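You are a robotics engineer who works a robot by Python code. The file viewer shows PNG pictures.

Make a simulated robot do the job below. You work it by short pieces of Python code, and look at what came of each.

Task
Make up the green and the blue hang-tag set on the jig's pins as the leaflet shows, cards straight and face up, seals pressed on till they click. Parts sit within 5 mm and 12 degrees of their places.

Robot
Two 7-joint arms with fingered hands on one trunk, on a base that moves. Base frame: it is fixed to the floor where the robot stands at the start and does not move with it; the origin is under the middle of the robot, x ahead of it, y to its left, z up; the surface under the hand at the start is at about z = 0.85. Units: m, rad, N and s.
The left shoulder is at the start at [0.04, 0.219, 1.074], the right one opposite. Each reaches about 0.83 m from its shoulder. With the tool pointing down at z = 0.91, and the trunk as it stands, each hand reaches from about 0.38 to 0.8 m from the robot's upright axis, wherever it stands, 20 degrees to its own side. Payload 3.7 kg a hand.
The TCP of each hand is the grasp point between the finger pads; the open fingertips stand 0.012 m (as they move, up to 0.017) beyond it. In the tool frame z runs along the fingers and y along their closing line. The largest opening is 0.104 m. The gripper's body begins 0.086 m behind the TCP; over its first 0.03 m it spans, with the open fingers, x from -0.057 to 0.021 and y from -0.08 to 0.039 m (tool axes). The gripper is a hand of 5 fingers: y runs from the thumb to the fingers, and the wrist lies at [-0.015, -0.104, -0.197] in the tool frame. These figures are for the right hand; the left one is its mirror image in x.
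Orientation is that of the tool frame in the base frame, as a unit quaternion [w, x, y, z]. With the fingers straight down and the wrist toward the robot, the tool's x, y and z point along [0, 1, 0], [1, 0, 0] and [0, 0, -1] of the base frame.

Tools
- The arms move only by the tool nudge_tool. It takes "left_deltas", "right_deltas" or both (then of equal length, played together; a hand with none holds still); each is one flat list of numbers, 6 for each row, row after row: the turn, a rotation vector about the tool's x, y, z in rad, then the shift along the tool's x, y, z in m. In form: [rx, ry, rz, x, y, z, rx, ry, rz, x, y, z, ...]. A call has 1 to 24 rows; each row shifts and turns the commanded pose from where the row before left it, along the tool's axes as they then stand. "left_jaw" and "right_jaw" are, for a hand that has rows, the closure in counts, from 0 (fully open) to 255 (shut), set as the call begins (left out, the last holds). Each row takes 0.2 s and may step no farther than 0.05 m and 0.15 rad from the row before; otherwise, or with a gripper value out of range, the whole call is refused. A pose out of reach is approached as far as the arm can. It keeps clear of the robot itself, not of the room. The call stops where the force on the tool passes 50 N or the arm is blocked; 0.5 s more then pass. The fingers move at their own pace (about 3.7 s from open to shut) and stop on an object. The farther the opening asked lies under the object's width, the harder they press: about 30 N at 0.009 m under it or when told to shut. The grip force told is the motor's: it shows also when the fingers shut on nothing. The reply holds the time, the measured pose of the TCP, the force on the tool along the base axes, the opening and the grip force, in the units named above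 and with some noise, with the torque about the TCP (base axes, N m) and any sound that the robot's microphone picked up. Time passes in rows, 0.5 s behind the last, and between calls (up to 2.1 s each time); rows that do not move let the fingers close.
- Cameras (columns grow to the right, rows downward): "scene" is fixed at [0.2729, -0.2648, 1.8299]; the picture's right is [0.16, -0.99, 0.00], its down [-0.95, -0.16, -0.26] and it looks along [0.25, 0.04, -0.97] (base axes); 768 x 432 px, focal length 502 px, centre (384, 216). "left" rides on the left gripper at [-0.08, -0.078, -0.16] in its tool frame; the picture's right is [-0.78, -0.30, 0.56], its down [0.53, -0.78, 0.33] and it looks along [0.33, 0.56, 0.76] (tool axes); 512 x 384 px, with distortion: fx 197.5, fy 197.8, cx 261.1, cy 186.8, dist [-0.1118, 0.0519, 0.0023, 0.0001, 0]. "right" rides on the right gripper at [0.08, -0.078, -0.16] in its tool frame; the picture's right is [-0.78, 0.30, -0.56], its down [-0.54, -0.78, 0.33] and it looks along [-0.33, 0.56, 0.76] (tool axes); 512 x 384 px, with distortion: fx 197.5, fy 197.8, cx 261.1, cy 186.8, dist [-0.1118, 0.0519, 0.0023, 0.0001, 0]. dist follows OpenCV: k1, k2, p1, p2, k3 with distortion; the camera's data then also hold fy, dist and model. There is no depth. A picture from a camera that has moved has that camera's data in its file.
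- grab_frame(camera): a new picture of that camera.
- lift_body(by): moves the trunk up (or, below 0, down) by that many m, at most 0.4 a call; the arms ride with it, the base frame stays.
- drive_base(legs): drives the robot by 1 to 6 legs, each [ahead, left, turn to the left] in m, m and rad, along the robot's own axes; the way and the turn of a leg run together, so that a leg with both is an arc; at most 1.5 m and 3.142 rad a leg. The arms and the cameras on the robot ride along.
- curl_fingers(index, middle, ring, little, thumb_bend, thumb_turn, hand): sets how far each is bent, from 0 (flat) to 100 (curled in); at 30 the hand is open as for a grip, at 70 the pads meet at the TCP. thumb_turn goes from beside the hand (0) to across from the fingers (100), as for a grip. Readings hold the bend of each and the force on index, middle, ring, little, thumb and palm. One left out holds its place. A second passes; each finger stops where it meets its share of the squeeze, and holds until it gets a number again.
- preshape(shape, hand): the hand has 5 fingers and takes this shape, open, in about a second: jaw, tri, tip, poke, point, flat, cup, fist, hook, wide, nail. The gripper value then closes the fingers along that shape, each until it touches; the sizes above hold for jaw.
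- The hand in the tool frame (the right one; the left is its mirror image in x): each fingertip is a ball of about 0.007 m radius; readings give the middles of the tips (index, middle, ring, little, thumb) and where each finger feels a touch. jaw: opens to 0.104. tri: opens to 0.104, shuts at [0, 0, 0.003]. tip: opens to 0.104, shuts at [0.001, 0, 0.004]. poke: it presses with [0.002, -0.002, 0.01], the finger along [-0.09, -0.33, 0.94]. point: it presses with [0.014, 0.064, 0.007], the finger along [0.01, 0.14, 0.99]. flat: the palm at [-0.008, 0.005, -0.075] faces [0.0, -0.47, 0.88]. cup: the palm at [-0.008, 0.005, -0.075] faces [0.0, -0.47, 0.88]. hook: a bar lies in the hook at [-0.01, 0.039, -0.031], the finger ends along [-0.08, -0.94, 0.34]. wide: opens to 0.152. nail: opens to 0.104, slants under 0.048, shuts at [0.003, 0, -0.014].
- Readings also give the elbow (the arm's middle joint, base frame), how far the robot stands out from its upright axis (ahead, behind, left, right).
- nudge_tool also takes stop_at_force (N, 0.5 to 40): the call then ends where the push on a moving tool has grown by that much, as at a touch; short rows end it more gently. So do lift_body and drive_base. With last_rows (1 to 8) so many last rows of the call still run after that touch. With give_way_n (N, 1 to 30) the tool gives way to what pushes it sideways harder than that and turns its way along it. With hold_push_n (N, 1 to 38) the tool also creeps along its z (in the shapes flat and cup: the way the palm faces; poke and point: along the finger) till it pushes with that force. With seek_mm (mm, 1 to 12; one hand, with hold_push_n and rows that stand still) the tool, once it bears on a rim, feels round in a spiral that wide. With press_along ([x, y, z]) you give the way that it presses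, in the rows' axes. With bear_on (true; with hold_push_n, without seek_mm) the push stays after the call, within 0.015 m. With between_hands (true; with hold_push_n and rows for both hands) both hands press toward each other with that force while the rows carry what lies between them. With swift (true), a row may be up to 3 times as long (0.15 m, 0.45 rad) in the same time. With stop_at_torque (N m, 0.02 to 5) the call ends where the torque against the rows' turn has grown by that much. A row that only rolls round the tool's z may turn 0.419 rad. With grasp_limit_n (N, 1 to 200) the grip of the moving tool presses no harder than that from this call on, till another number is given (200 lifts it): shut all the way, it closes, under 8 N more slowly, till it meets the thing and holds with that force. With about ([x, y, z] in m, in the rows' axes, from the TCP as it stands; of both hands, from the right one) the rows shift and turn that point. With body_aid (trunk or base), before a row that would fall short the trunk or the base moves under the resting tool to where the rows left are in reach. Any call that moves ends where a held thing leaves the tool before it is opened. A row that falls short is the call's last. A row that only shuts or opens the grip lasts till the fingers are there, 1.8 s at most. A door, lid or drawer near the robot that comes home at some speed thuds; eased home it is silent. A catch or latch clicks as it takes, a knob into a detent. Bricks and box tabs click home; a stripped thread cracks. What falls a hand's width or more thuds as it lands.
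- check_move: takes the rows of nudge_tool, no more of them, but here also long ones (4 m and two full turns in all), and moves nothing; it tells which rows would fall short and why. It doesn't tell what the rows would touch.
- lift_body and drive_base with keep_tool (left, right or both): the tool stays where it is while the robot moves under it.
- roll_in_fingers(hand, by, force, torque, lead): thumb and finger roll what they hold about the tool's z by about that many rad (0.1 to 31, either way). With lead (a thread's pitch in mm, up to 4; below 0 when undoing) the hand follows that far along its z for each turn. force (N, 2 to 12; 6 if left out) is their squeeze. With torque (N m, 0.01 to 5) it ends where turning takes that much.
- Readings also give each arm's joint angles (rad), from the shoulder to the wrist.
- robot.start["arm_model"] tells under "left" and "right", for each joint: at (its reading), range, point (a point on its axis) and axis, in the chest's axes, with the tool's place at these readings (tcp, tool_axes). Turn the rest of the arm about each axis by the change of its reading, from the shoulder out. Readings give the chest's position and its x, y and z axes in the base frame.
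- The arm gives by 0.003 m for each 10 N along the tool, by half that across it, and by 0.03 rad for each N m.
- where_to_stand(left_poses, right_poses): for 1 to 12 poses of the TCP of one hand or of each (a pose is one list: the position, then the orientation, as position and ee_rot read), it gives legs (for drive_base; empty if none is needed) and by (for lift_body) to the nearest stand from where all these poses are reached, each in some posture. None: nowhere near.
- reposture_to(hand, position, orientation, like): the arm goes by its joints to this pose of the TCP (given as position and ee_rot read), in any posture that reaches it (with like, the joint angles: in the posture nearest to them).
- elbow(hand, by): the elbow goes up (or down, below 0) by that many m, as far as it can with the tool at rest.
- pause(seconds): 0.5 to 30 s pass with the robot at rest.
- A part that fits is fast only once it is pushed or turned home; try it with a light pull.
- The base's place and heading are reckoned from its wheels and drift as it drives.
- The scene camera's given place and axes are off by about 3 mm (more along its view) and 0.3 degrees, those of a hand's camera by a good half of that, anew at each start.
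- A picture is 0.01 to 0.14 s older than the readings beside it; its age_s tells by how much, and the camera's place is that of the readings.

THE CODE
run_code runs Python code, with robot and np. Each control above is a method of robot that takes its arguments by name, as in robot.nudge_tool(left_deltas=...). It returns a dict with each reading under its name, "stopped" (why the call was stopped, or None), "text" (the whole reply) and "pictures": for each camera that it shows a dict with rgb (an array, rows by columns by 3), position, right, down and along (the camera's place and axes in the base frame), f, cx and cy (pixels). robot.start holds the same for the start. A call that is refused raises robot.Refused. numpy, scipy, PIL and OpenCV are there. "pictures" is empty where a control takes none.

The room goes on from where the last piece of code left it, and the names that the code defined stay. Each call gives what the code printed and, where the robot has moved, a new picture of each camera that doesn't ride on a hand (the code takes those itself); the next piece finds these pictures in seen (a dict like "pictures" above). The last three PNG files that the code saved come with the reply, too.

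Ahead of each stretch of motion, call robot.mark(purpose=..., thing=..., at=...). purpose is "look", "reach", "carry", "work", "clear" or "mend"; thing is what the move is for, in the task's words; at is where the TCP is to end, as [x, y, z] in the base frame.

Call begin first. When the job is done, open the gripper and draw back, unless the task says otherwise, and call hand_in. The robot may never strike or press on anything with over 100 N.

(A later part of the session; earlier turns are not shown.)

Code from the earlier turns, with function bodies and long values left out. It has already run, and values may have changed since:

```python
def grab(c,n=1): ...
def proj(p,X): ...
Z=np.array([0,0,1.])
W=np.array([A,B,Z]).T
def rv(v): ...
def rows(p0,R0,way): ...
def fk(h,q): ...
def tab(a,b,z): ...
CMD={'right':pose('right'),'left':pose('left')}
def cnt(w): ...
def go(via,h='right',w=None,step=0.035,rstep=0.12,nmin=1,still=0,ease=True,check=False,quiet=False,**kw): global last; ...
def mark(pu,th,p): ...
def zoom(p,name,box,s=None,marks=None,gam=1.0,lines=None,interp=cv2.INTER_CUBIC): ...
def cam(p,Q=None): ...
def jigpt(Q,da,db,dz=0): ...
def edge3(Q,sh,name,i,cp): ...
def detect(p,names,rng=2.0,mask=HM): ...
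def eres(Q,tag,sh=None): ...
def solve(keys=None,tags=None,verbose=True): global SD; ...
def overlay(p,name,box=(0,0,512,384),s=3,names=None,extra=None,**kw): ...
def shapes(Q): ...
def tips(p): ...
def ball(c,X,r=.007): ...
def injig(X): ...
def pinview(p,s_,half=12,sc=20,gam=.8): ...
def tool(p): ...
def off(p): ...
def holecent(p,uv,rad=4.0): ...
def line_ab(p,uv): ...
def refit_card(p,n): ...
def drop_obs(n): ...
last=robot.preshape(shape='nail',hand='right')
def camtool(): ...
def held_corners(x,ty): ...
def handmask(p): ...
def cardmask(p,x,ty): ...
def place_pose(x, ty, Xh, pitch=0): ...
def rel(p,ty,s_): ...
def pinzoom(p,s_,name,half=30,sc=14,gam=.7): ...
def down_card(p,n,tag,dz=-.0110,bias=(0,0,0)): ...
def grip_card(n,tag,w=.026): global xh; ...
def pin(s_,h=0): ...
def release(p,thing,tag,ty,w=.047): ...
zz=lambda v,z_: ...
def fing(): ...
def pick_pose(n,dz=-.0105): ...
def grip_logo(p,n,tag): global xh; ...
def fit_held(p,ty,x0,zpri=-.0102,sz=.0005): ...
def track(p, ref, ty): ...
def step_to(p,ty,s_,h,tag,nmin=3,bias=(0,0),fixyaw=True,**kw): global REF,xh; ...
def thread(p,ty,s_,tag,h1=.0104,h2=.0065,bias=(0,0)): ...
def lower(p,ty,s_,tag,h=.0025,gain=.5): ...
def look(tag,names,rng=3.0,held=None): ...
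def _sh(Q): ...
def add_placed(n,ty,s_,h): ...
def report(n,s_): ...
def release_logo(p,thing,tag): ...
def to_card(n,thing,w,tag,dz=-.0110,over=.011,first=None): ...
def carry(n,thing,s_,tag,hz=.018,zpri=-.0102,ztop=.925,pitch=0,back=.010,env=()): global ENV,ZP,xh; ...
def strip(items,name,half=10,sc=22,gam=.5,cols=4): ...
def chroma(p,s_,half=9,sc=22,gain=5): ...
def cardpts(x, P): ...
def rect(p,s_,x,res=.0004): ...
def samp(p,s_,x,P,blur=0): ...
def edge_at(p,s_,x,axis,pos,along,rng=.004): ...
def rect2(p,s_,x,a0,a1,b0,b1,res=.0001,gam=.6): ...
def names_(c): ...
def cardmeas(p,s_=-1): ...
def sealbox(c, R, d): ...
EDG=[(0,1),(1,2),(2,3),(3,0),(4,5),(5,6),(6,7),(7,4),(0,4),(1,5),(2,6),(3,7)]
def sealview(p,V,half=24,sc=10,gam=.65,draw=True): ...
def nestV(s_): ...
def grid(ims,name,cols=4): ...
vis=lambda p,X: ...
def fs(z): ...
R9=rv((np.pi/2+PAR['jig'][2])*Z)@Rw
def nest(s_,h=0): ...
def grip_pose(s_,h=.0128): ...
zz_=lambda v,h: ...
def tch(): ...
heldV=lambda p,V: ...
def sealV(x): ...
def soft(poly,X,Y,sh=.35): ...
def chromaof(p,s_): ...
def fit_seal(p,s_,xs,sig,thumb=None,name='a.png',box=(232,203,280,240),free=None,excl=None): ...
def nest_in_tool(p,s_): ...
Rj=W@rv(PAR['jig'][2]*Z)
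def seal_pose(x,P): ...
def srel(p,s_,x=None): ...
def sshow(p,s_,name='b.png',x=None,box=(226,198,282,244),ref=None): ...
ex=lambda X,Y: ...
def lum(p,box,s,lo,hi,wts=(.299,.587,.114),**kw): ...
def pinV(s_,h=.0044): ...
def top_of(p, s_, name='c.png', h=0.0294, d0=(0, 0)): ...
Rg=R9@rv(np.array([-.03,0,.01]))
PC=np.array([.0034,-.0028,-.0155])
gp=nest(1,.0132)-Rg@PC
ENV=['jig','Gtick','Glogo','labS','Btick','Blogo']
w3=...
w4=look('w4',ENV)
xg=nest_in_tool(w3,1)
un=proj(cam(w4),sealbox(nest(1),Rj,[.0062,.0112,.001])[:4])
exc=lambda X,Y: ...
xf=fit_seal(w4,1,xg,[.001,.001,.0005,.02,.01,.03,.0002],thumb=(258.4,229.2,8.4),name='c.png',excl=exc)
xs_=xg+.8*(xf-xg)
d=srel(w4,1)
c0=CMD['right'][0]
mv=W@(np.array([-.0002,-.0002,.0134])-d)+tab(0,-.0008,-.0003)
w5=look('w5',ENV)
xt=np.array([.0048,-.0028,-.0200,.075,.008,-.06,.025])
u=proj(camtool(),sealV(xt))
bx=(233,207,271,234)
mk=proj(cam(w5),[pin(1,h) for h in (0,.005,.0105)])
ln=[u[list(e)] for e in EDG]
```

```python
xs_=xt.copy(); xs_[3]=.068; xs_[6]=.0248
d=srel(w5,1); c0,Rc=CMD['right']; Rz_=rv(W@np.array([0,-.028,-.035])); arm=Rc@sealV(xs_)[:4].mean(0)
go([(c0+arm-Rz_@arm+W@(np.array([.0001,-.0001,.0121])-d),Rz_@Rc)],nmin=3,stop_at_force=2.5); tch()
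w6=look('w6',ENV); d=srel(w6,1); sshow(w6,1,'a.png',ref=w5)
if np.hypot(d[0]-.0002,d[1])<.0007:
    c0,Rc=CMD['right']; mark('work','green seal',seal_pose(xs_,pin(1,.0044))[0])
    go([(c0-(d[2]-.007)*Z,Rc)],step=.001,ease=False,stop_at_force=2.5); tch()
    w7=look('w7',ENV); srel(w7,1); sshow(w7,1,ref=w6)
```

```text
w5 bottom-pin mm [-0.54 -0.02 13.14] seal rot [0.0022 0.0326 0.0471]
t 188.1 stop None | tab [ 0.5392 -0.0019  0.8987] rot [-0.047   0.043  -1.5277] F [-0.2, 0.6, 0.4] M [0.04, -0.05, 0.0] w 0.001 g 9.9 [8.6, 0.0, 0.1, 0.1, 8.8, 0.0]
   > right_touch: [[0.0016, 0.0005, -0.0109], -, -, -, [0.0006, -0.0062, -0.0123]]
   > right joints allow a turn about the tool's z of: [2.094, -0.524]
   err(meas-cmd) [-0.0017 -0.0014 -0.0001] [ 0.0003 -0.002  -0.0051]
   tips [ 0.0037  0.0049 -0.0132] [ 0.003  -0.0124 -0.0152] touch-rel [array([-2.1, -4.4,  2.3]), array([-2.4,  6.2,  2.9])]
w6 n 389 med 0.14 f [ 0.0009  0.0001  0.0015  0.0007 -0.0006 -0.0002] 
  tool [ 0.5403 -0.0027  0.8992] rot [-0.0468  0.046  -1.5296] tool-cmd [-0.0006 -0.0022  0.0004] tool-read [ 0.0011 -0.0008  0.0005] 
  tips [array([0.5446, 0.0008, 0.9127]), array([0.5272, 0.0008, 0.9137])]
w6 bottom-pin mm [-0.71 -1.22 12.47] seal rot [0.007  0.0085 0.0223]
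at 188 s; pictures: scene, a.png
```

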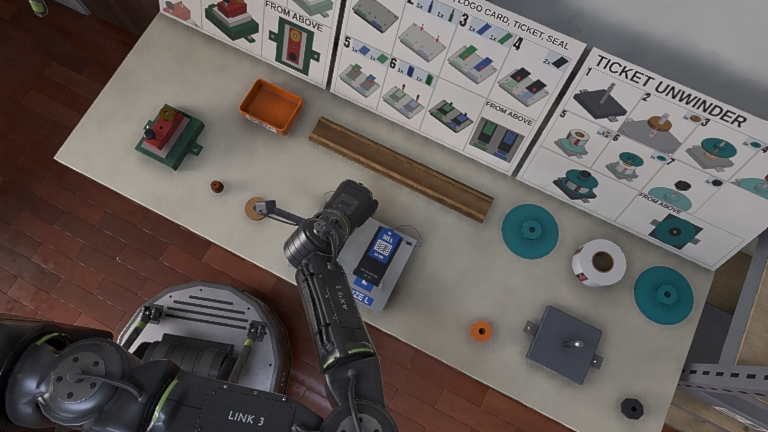

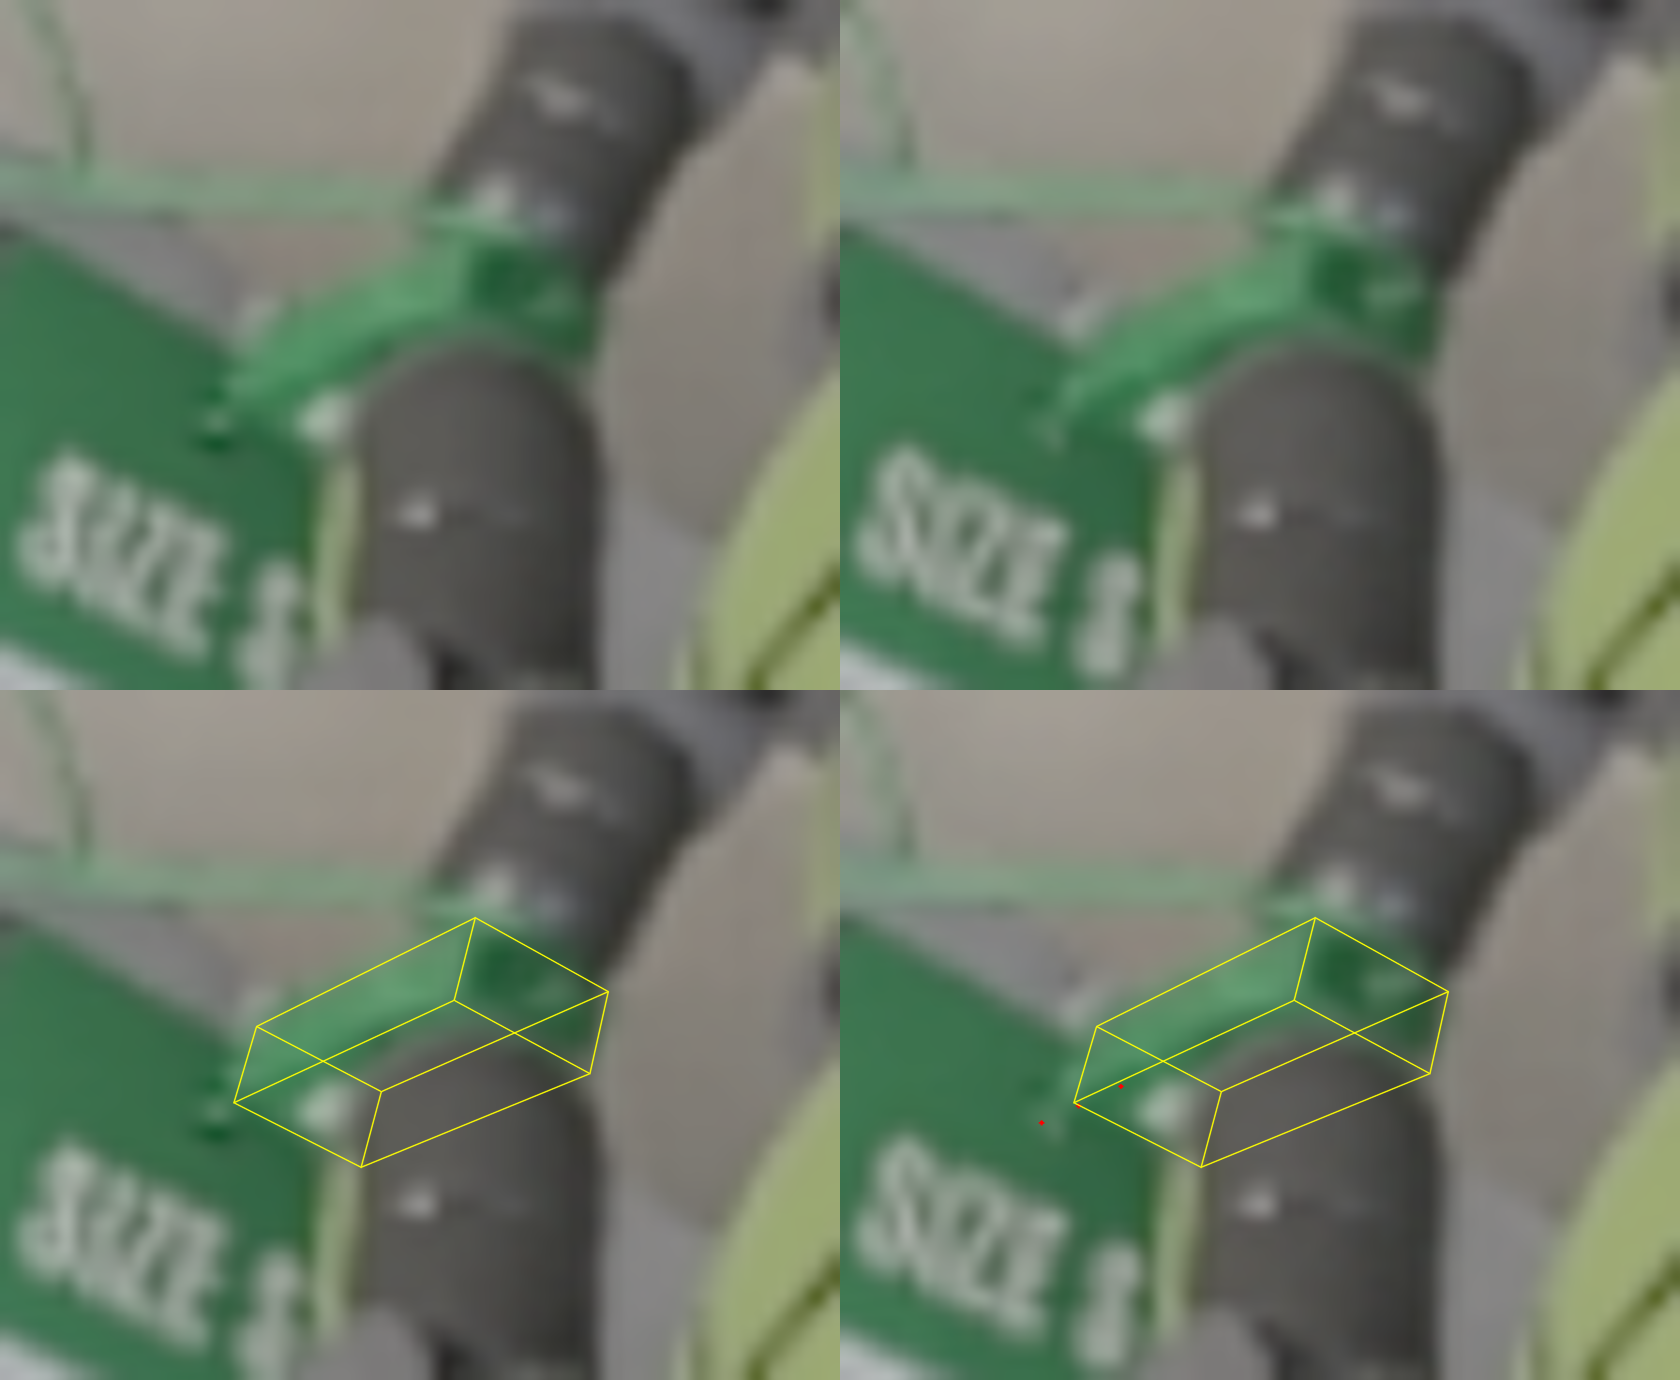

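```python
c0,Rc=CMD['right']
go([(c0+W@np.array([.0008,.0009,-.0008]),Rc)],nmin=2,stop_at_force=2.5); tch()
w7=look('w7',ENV); d=srel(w7,1); sshow(w7,1,'a.png',ref=w6)
if np.hypot(d[0]-.0002,d[1])<.0008:
    c0,Rc=CMD['right']; mark('work','green seal',seal_pose(xs_,pin(1,.0044))[0])
    go([(c0-(d[2]-.007)*Z+.5*W@np.array([.0002-d[0],-d[1],0]),Rc)],step=.001,ease=False,stop_at_force=2.5); tch()
    w8=look('w8',ENV); srel(w8,1); sshow(w8,1,ref=w7)
```

```text
t 188.6 stop None | tab [ 0.5387 -0.0024  0.8965] rot [-0.0491  0.0433 -1.5204] F [-0.7, -0.5, -0.6] M [-0.03, -0.03, 0.03] w 0.001 g 9.8 [8.8, 0.0, 0.0, 0.0, 8.7, 0.1]
   > right_touch: [[0.0018, -0.0006, -0.0109], -, -, -, [0.0002, -0.006, -0.0119]]
   > right joints allow a turn about the tool's z of: [2.094, -0.524]
   err(meas-cmd) [-0.0031 -0.0028 -0.0015] [-0.0013 -0.0033  0.002 ]
   tips [ 0.0037  0.0049 -0.0132] [ 0.003  -0.0124 -0.0152] touch-rel [array([-1.9, -5.5,  2.3]), array([-2.8,  6.4,  3.3])]
w7 n 389 med 0.16 f [ 0.0008  0.0005  0.      0.0008 -0.001  -0.0007] 
  tool [ 0.541  -0.0019  0.898 ] rot [-0.0444  0.0425 -1.5207] tool-cmd [-0.0007 -0.0023  0.    ] tool-read [0.0023 0.0006 0.0015] 
  tips [array([0.5453, 0.0016, 0.9115]), array([0.5279, 0.0018, 0.9125])]
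w7 bottom-pin mm [-0.03 -0.35 11.27] seal rot [0.0068 0.0121 0.0132]
t 189.9 stop None | tab [ 0.5391 -0.0005  0.8927] rot [-0.0473  0.0408 -1.5205] F [0.0, -0.6, -0.2] M [0.01, -0.01, -0.01] w 0.0002 g 10.0 [9.0, 0.0, 0.0, 0.0, 8.6, 0.1]
   > right_touch: [[0.0009, -0.0004, -0.0099], -, -, -, [0.0012, -0.0062, -0.0112]]
   > right joints allow a turn about the tool's z of: [2.094, -0.524]
   err(meas-cmd) [-0.0028 -0.0011 -0.001 ] [ 0.0014 -0.0038  0.002 ]
   tips [ 0.0037  0.0049 -0.0132] [ 0.0016 -0.0118 -0.0151] touch-rel [array([-2.8, -5.3,  3.3]), array([-0.4,  5.6,  3.9])]
w8 n 375 med 0.15 f [-0.0006 -0.0014 -0.      0.0014 -0.001   0.    ] 
  tool [ 0.5413 -0.0011  0.8941] rot [-0.0436  0.0441 -1.5197] tool-cmd [-0.0006 -0.0017  0.0004] tool-read [ 0.0022 -0.0006  0.0014] 
  tips [array([0.5456, 0.0024, 0.9076]), array([0.5287, 0.0011, 0.9085])]
w8 bottom-pin mm [0.24 0.44 7.35] seal rot [0.0083 0.0116 0.0123]
at 190 s; pictures: scene, a.png, b.png
```

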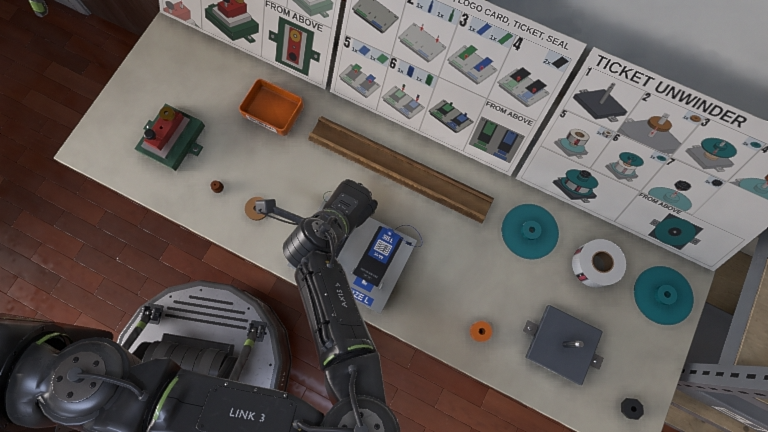

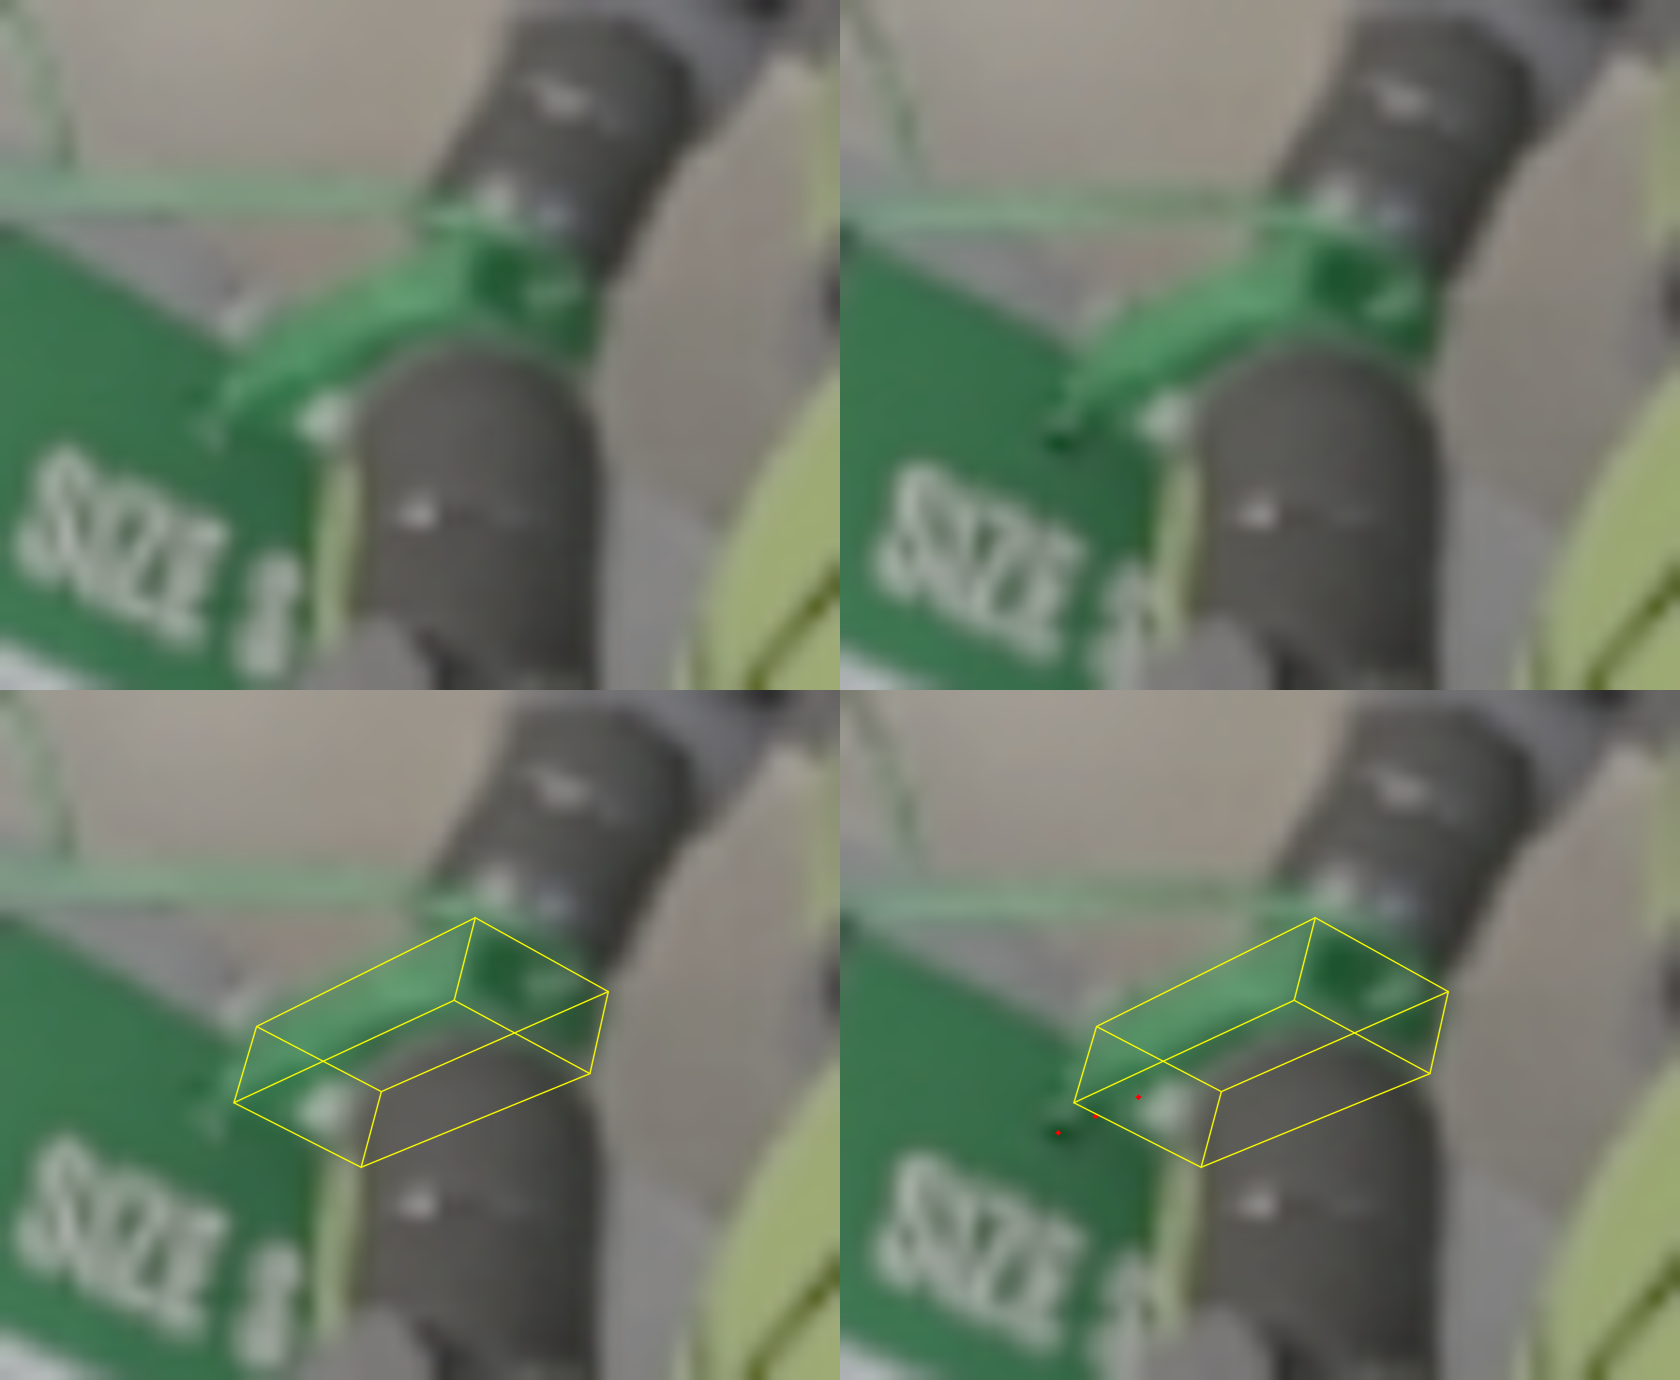

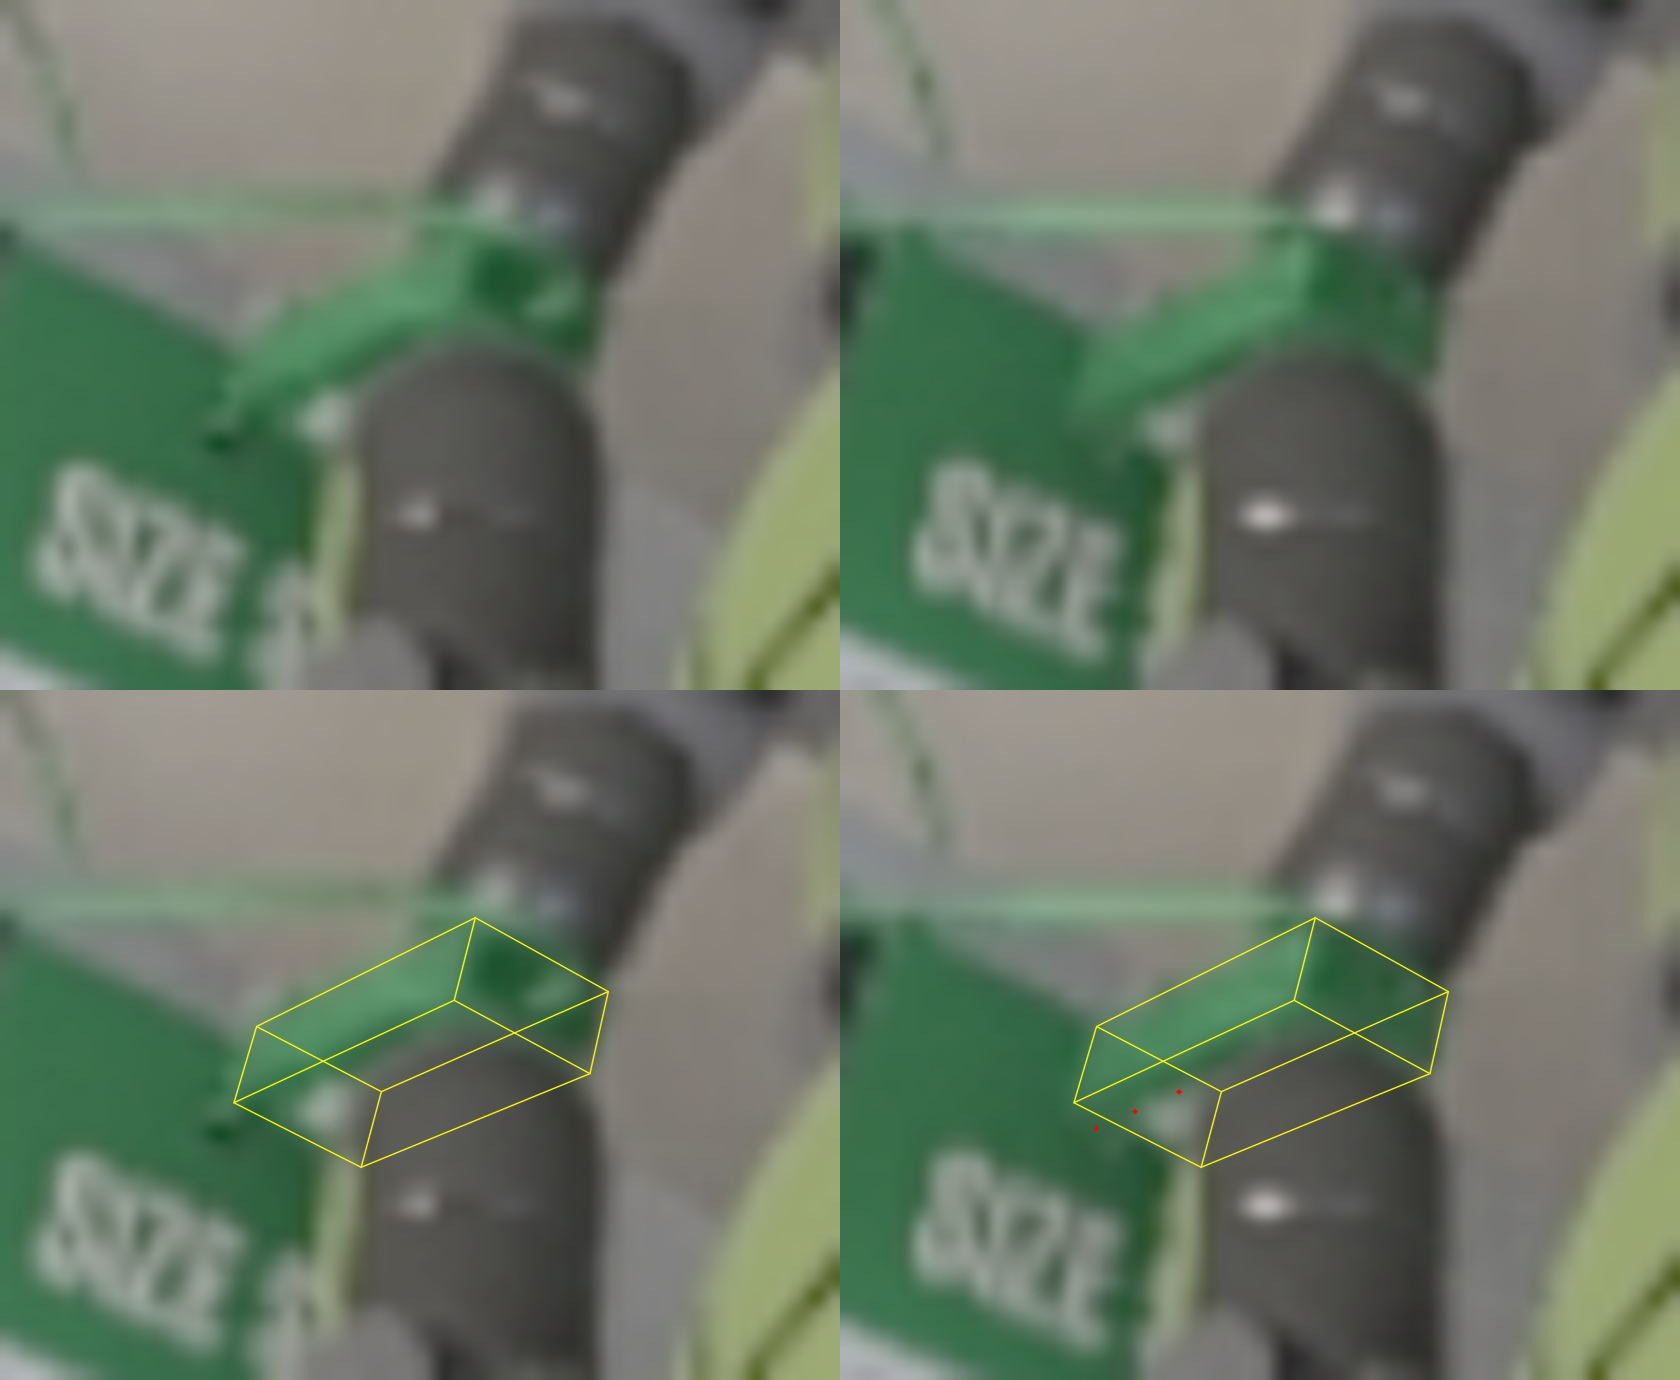

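```python
def Ft(): 
    f_=last.get('right_mean force') or last['right_ft_force']; return W.T@np.array(f_)
snaps=0
for k_,dz_ in enumerate((.0046,.0016,.0016,.0016)):
    c0,Rc=CMD['right']; Fl=Ft()[:2] if k_ else np.zeros(2); lat=np.where(np.abs(Fl)>1,Fl,0)*.00025
    go([(c0+W@np.array([*lat,-dz_]),Rc)],step=.001,ease=False,stop_at_force=12,quiet=True)
    print(k_,last['t'],'z',last['right_position'][2],'F',Ft().round(1),last['right_finger forces'],last.get('heard'),last['stopped'])
    if last.get('heard') or last['stopped'] or Ft()[2]>10: break
w9=look('w9',ENV); srel(w9,1); sshow(w9,1,ref=w8)
```

```text
0 191.0 z 0.8911 F [-0.1 -1.5  4.5] [10.0, 0.0, 0.0, 0.1, 9.8, 0.0] None None
1 191.7 z 0.8894 F [-0.6 -3.   6.3] [11.0, 0.1, 0.0, 0.0, 10.6, 0.0] snap None
w9 n 384 med 0.16 f [-0.0007 -0.001   0.0014  0.0009 -0.0003  0.0011] 
  tool [ 0.5417 -0.0012  0.8905] rot [-0.0478  0.0475 -1.5208] tool-cmd [-0.0002 -0.0014  0.003 ] tool-read [0.0015 0.001  0.0011] 
  tips [array([0.5453, 0.0023, 0.9048]), array([0.5291, 0.001 , 0.9049])]
w9 bottom-pin mm [0.67 0.3  3.74] seal rot [0.0077 0.0067 0.0135]
at 192 s; pictures: scene, b.png
```

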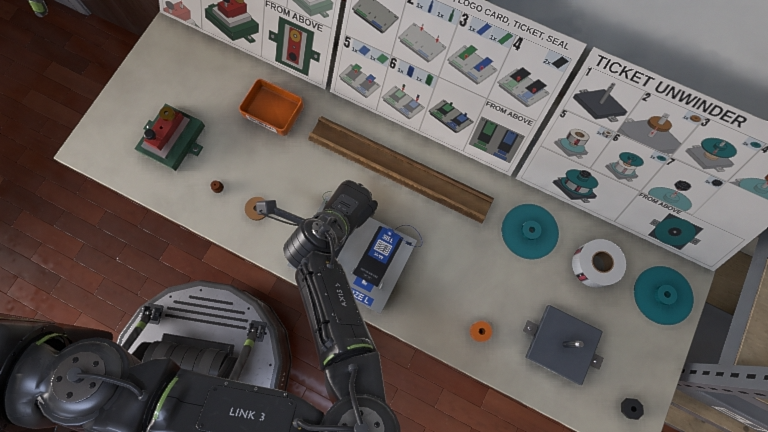

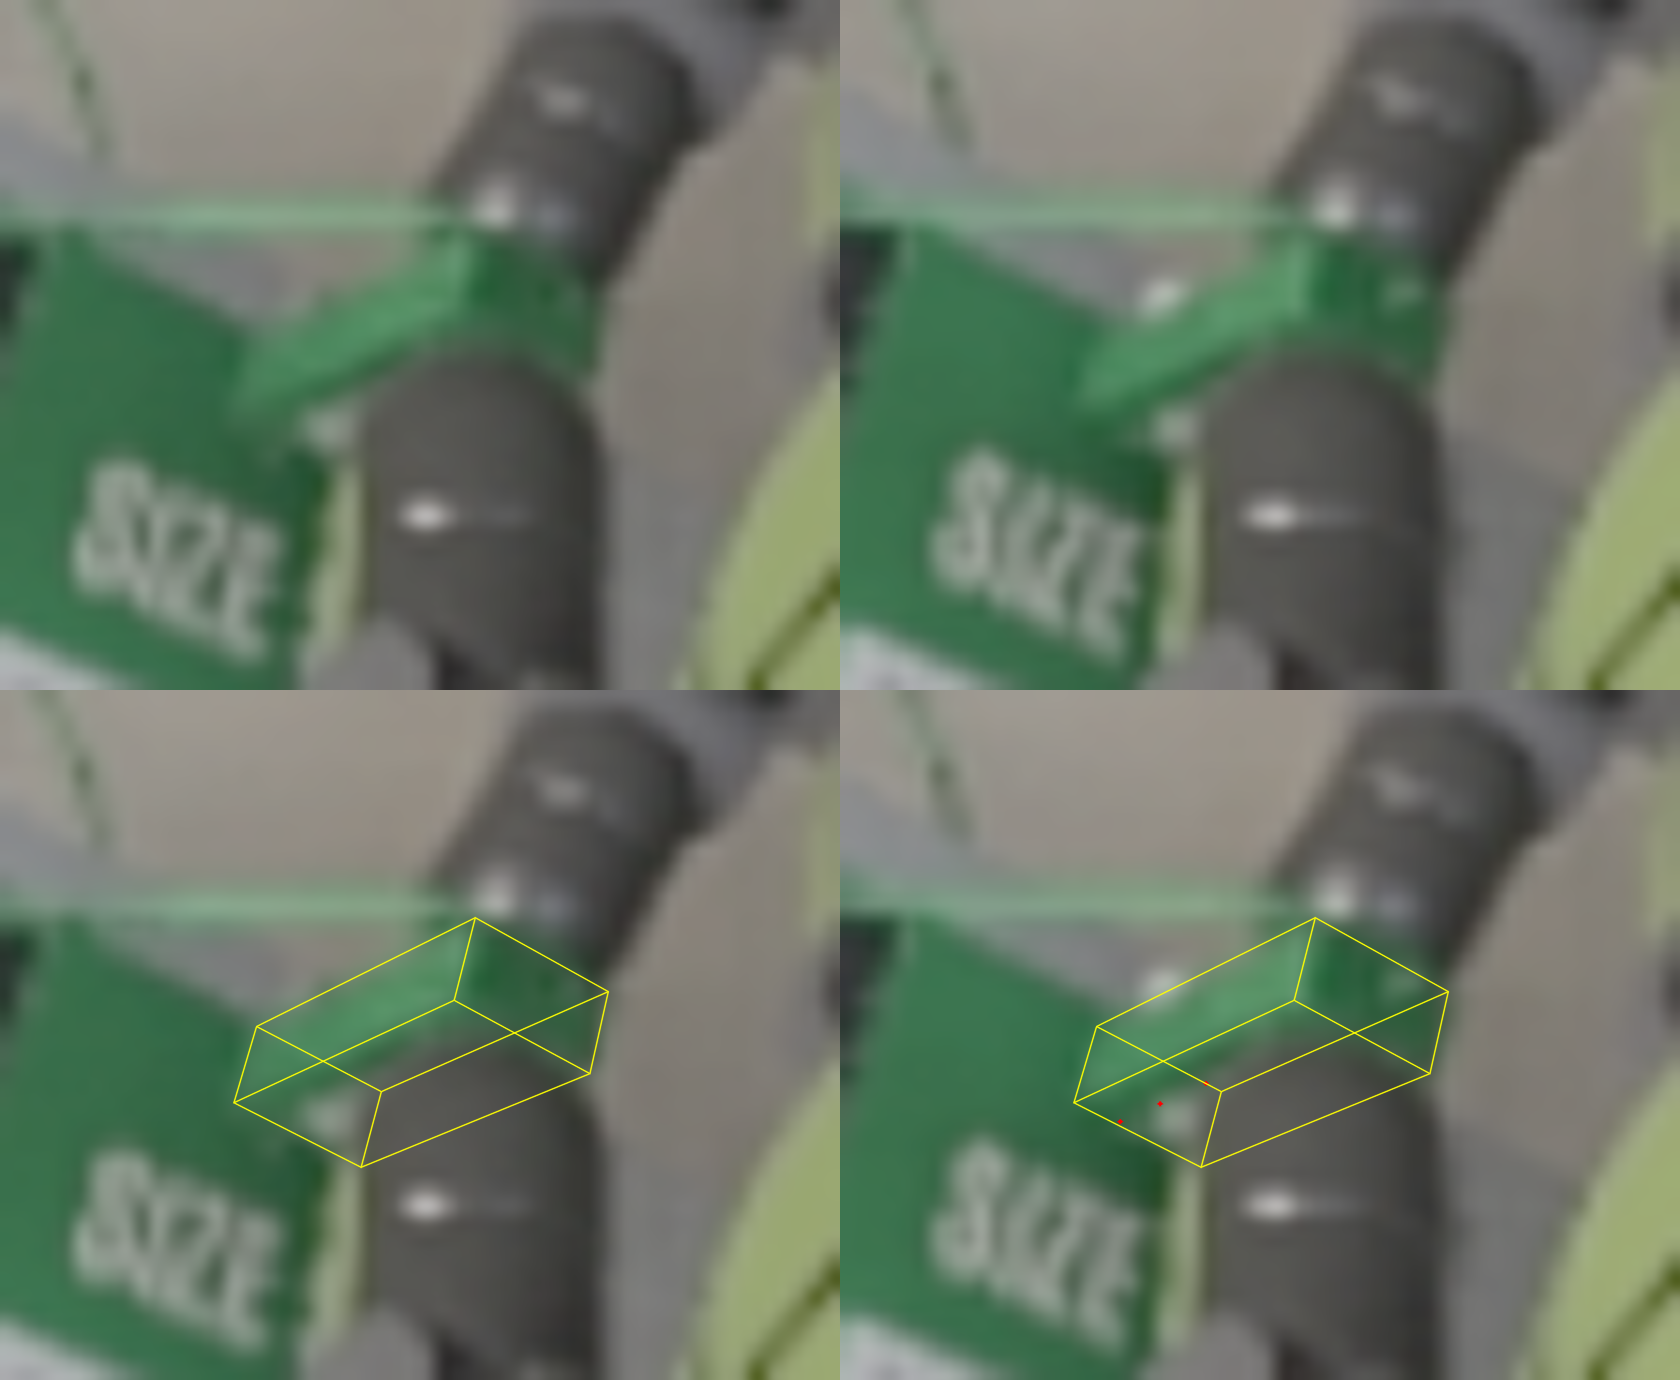

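```python
c0,Rc=CMD['right']
go([(c0+W@np.array([0,-.0008,.0016]),Rc)],nmin=2,still=3); tch(); print(Ft())
```

```text
t 192.8 stop None | tab [ 0.5403 -0.0023  0.8894] rot [-0.0488  0.0455 -1.5204] F [-0.6, -1.8, 5.9] M [0.05, -0.01, 0.0] w 0.0009 g 10.0 [10.5, 0.0, 0.0, 0.0, 10.8, 0.1]
   > right_mean force: [-0.86, -1.1, 5.58]
   > right_touch: [[0.0016, 0.0002, -0.0103], -, -, -, [0.0009, -0.0063, -0.0107]]
   > right joints allow a turn about the tool's z of: [2.094, -0.349]
   err(meas-cmd) [-0.0015 -0.0017  0.0003] [-0.0025 -0.0017  0.0021]
   tips [ 0.0037  0.0043 -0.014 ] [ 0.0016 -0.0118 -0.0151] touch-rel [array([-2.1, -4.1,  3.7]), array([-0.7,  5.5,  4.4])]
[-0.4871 -1.3085  5.58  ]
at 193 s; pictures: scene
```

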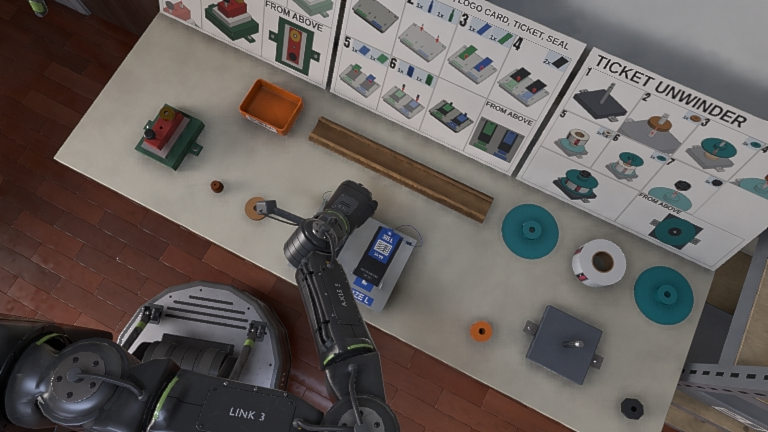

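```python
c0,Rc=CMD['right']; mark('clear','green seal',c0+.05*Z)
go([],w=.024,still=1); tch()
w10=look('w10',ENV); w10['rgb']=grab('right',20)['rgb']
grid([sealview(w10,pinV(1),half=30,sc=14,draw=dr_) for dr_ in (0,1)],'a.png',2)
```

```text
t 194.9 stop None | tab [ 0.54   -0.0025  0.8892] rot [-0.0473  0.0408 -1.5177] F [0.1, 0.3, -0.3] M [0.0, -0.02, 0.03] w 0.0247 g 0.0 [0.0, 0.0, 0.1, 0.0, 0.0, 0.1]
   > right_mean force: [0.31, -0.06, 0.2]
   > right joints allow a turn about the tool's z of: [2.094, -0.349]
   err(meas-cmd) [-0.0018 -0.0019  0.0001] [ 0.0014 -0.0039  0.0048]
   tips [ 0.0022  0.0197 -0.0126] [ 0.0019 -0.021  -0.0152] touch-rel None
w10 n 407 med 0.18 f [ 0.0006 -0.0003  0.0015  0.0016 -0.0005 -0.0007] 
  tool [ 0.5415 -0.0016  0.8902] rot [-0.045   0.0434 -1.5207] tool-cmd [-0.0004 -0.001   0.0011] tool-read [0.0014 0.001  0.001 ] 
  tips [array([ 0.5605, -0.0003,  0.9039]), array([0.5198, 0.0014, 0.9042])]
at 195 s; pictures: scene, a.png
```

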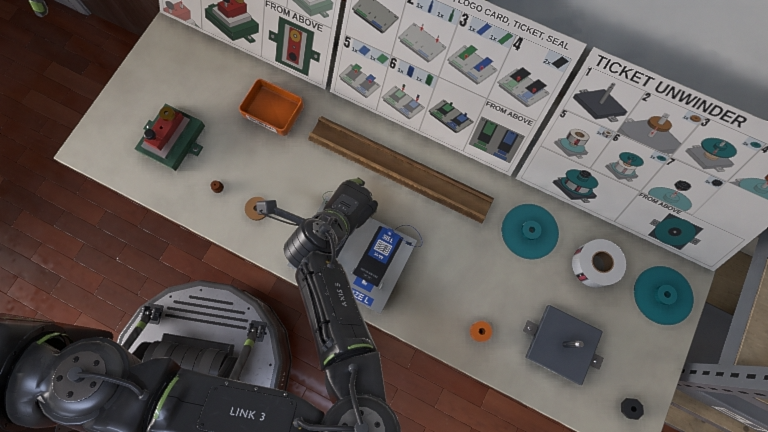

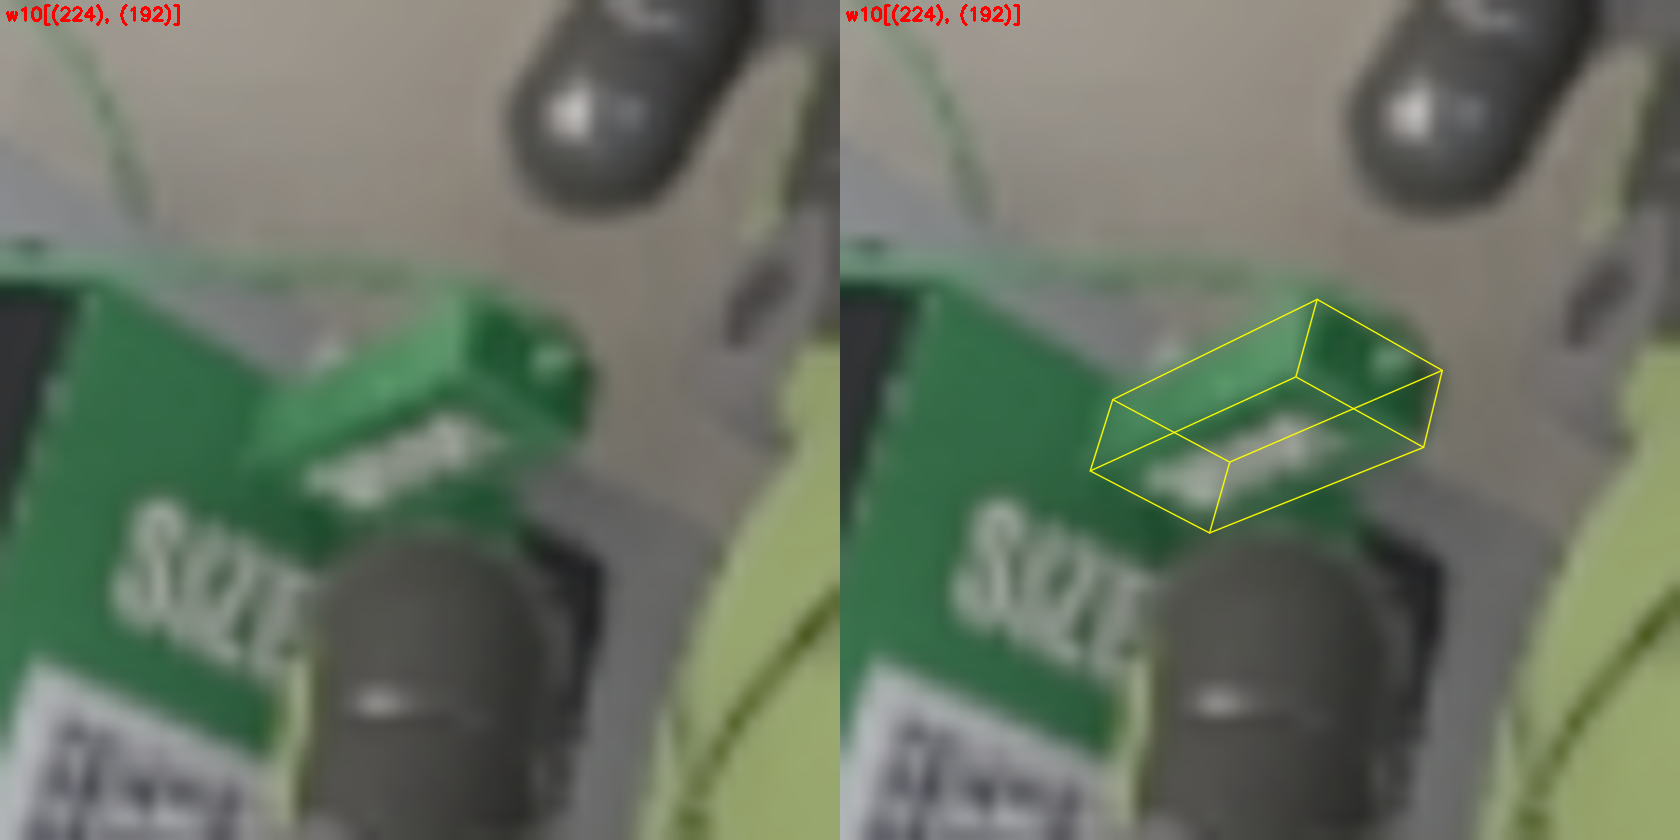

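```python
c0,Rc=CMD['right']; end=tab(.44,-.22,.968); mark('clear','green seal',end)
via=[(c0+.034*Z,Rc),(zz_(c0+.15*(end-c0),.066),Rc),(zz_(c0+.55*(end-c0),.083),R9),(end,R9)]
chk=robot.check_move(right_deltas=rows(c0,Rc,via))['text']; print(chk[:200])
if chk.startswith('every row'):
    go(via,w=.104,step=.03,grasp_limit_n=200); tch()
    z1=look('z1',ENV,rng=4.0); z1['rgb']=grab('right',24)['rgb']
    zoom(z1,'a.png',(0,20,300,300),5,gam=.75)
    grid([sealview(z1,pinV(s_),half=20,sc=18,draw=dr_) for s_ in (1,-1) for dr_ in (0,1)],'b.png',2)
    S4=grab('scene',16); zoom(S4,'c.png',(280,175,435,320),8,gam=.8)
```

```text
every row is in reach
right fingertips at the last pose, as now bent (base frame): [[0.369, -0.347, 0.981], [0.343, -0.35, 1.016], [0.335, -0.364, 1.024], [0.331, -0.375, 1.033], [0.331, -0.335, 0.983
t 198.2 stop None | tab [ 0.438  -0.2219  0.9691] rot [-0.0025 -0.0019 -1.567 ] F [0.6, 0.1, 0.3] M [0.0, 0.02, -0.02] w 0.0977 g 0.1 [0.1, 0.0, 0.1, 0.0, 0.0, 0.0]
   > right joints allow a turn about the tool's z of: [2.793, -2.269]
   err(meas-cmd) [-0.002  -0.0019  0.0011] [-0.0004 -0.0028  0.0011]
   tips [0.0004 0.0575 0.0028] [ 0.0003 -0.0599  0.0003] touch-rel None
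z1 n 685 med 0.18 f [ 0.0009 -0.0009  0.0004 -0.0006  0.0007 -0.0021] 
  tool [ 0.4396 -0.2219  0.9692] rot [-0.0016 -0.0045 -1.5667] tool-cmd [-0.0004 -0.0019  0.0012] tool-read [0.0016 0.0001 0.0001] 
  tips [array([ 0.4971, -0.2217,  0.9663]), array([ 0.3797, -0.2213,  0.969 ])]
a.png [0, 20, 300, 300] 5
c.png [280, 175, 435, 320] 8
at 203 s; pictures: scene, a.png, b.png, c.png
```

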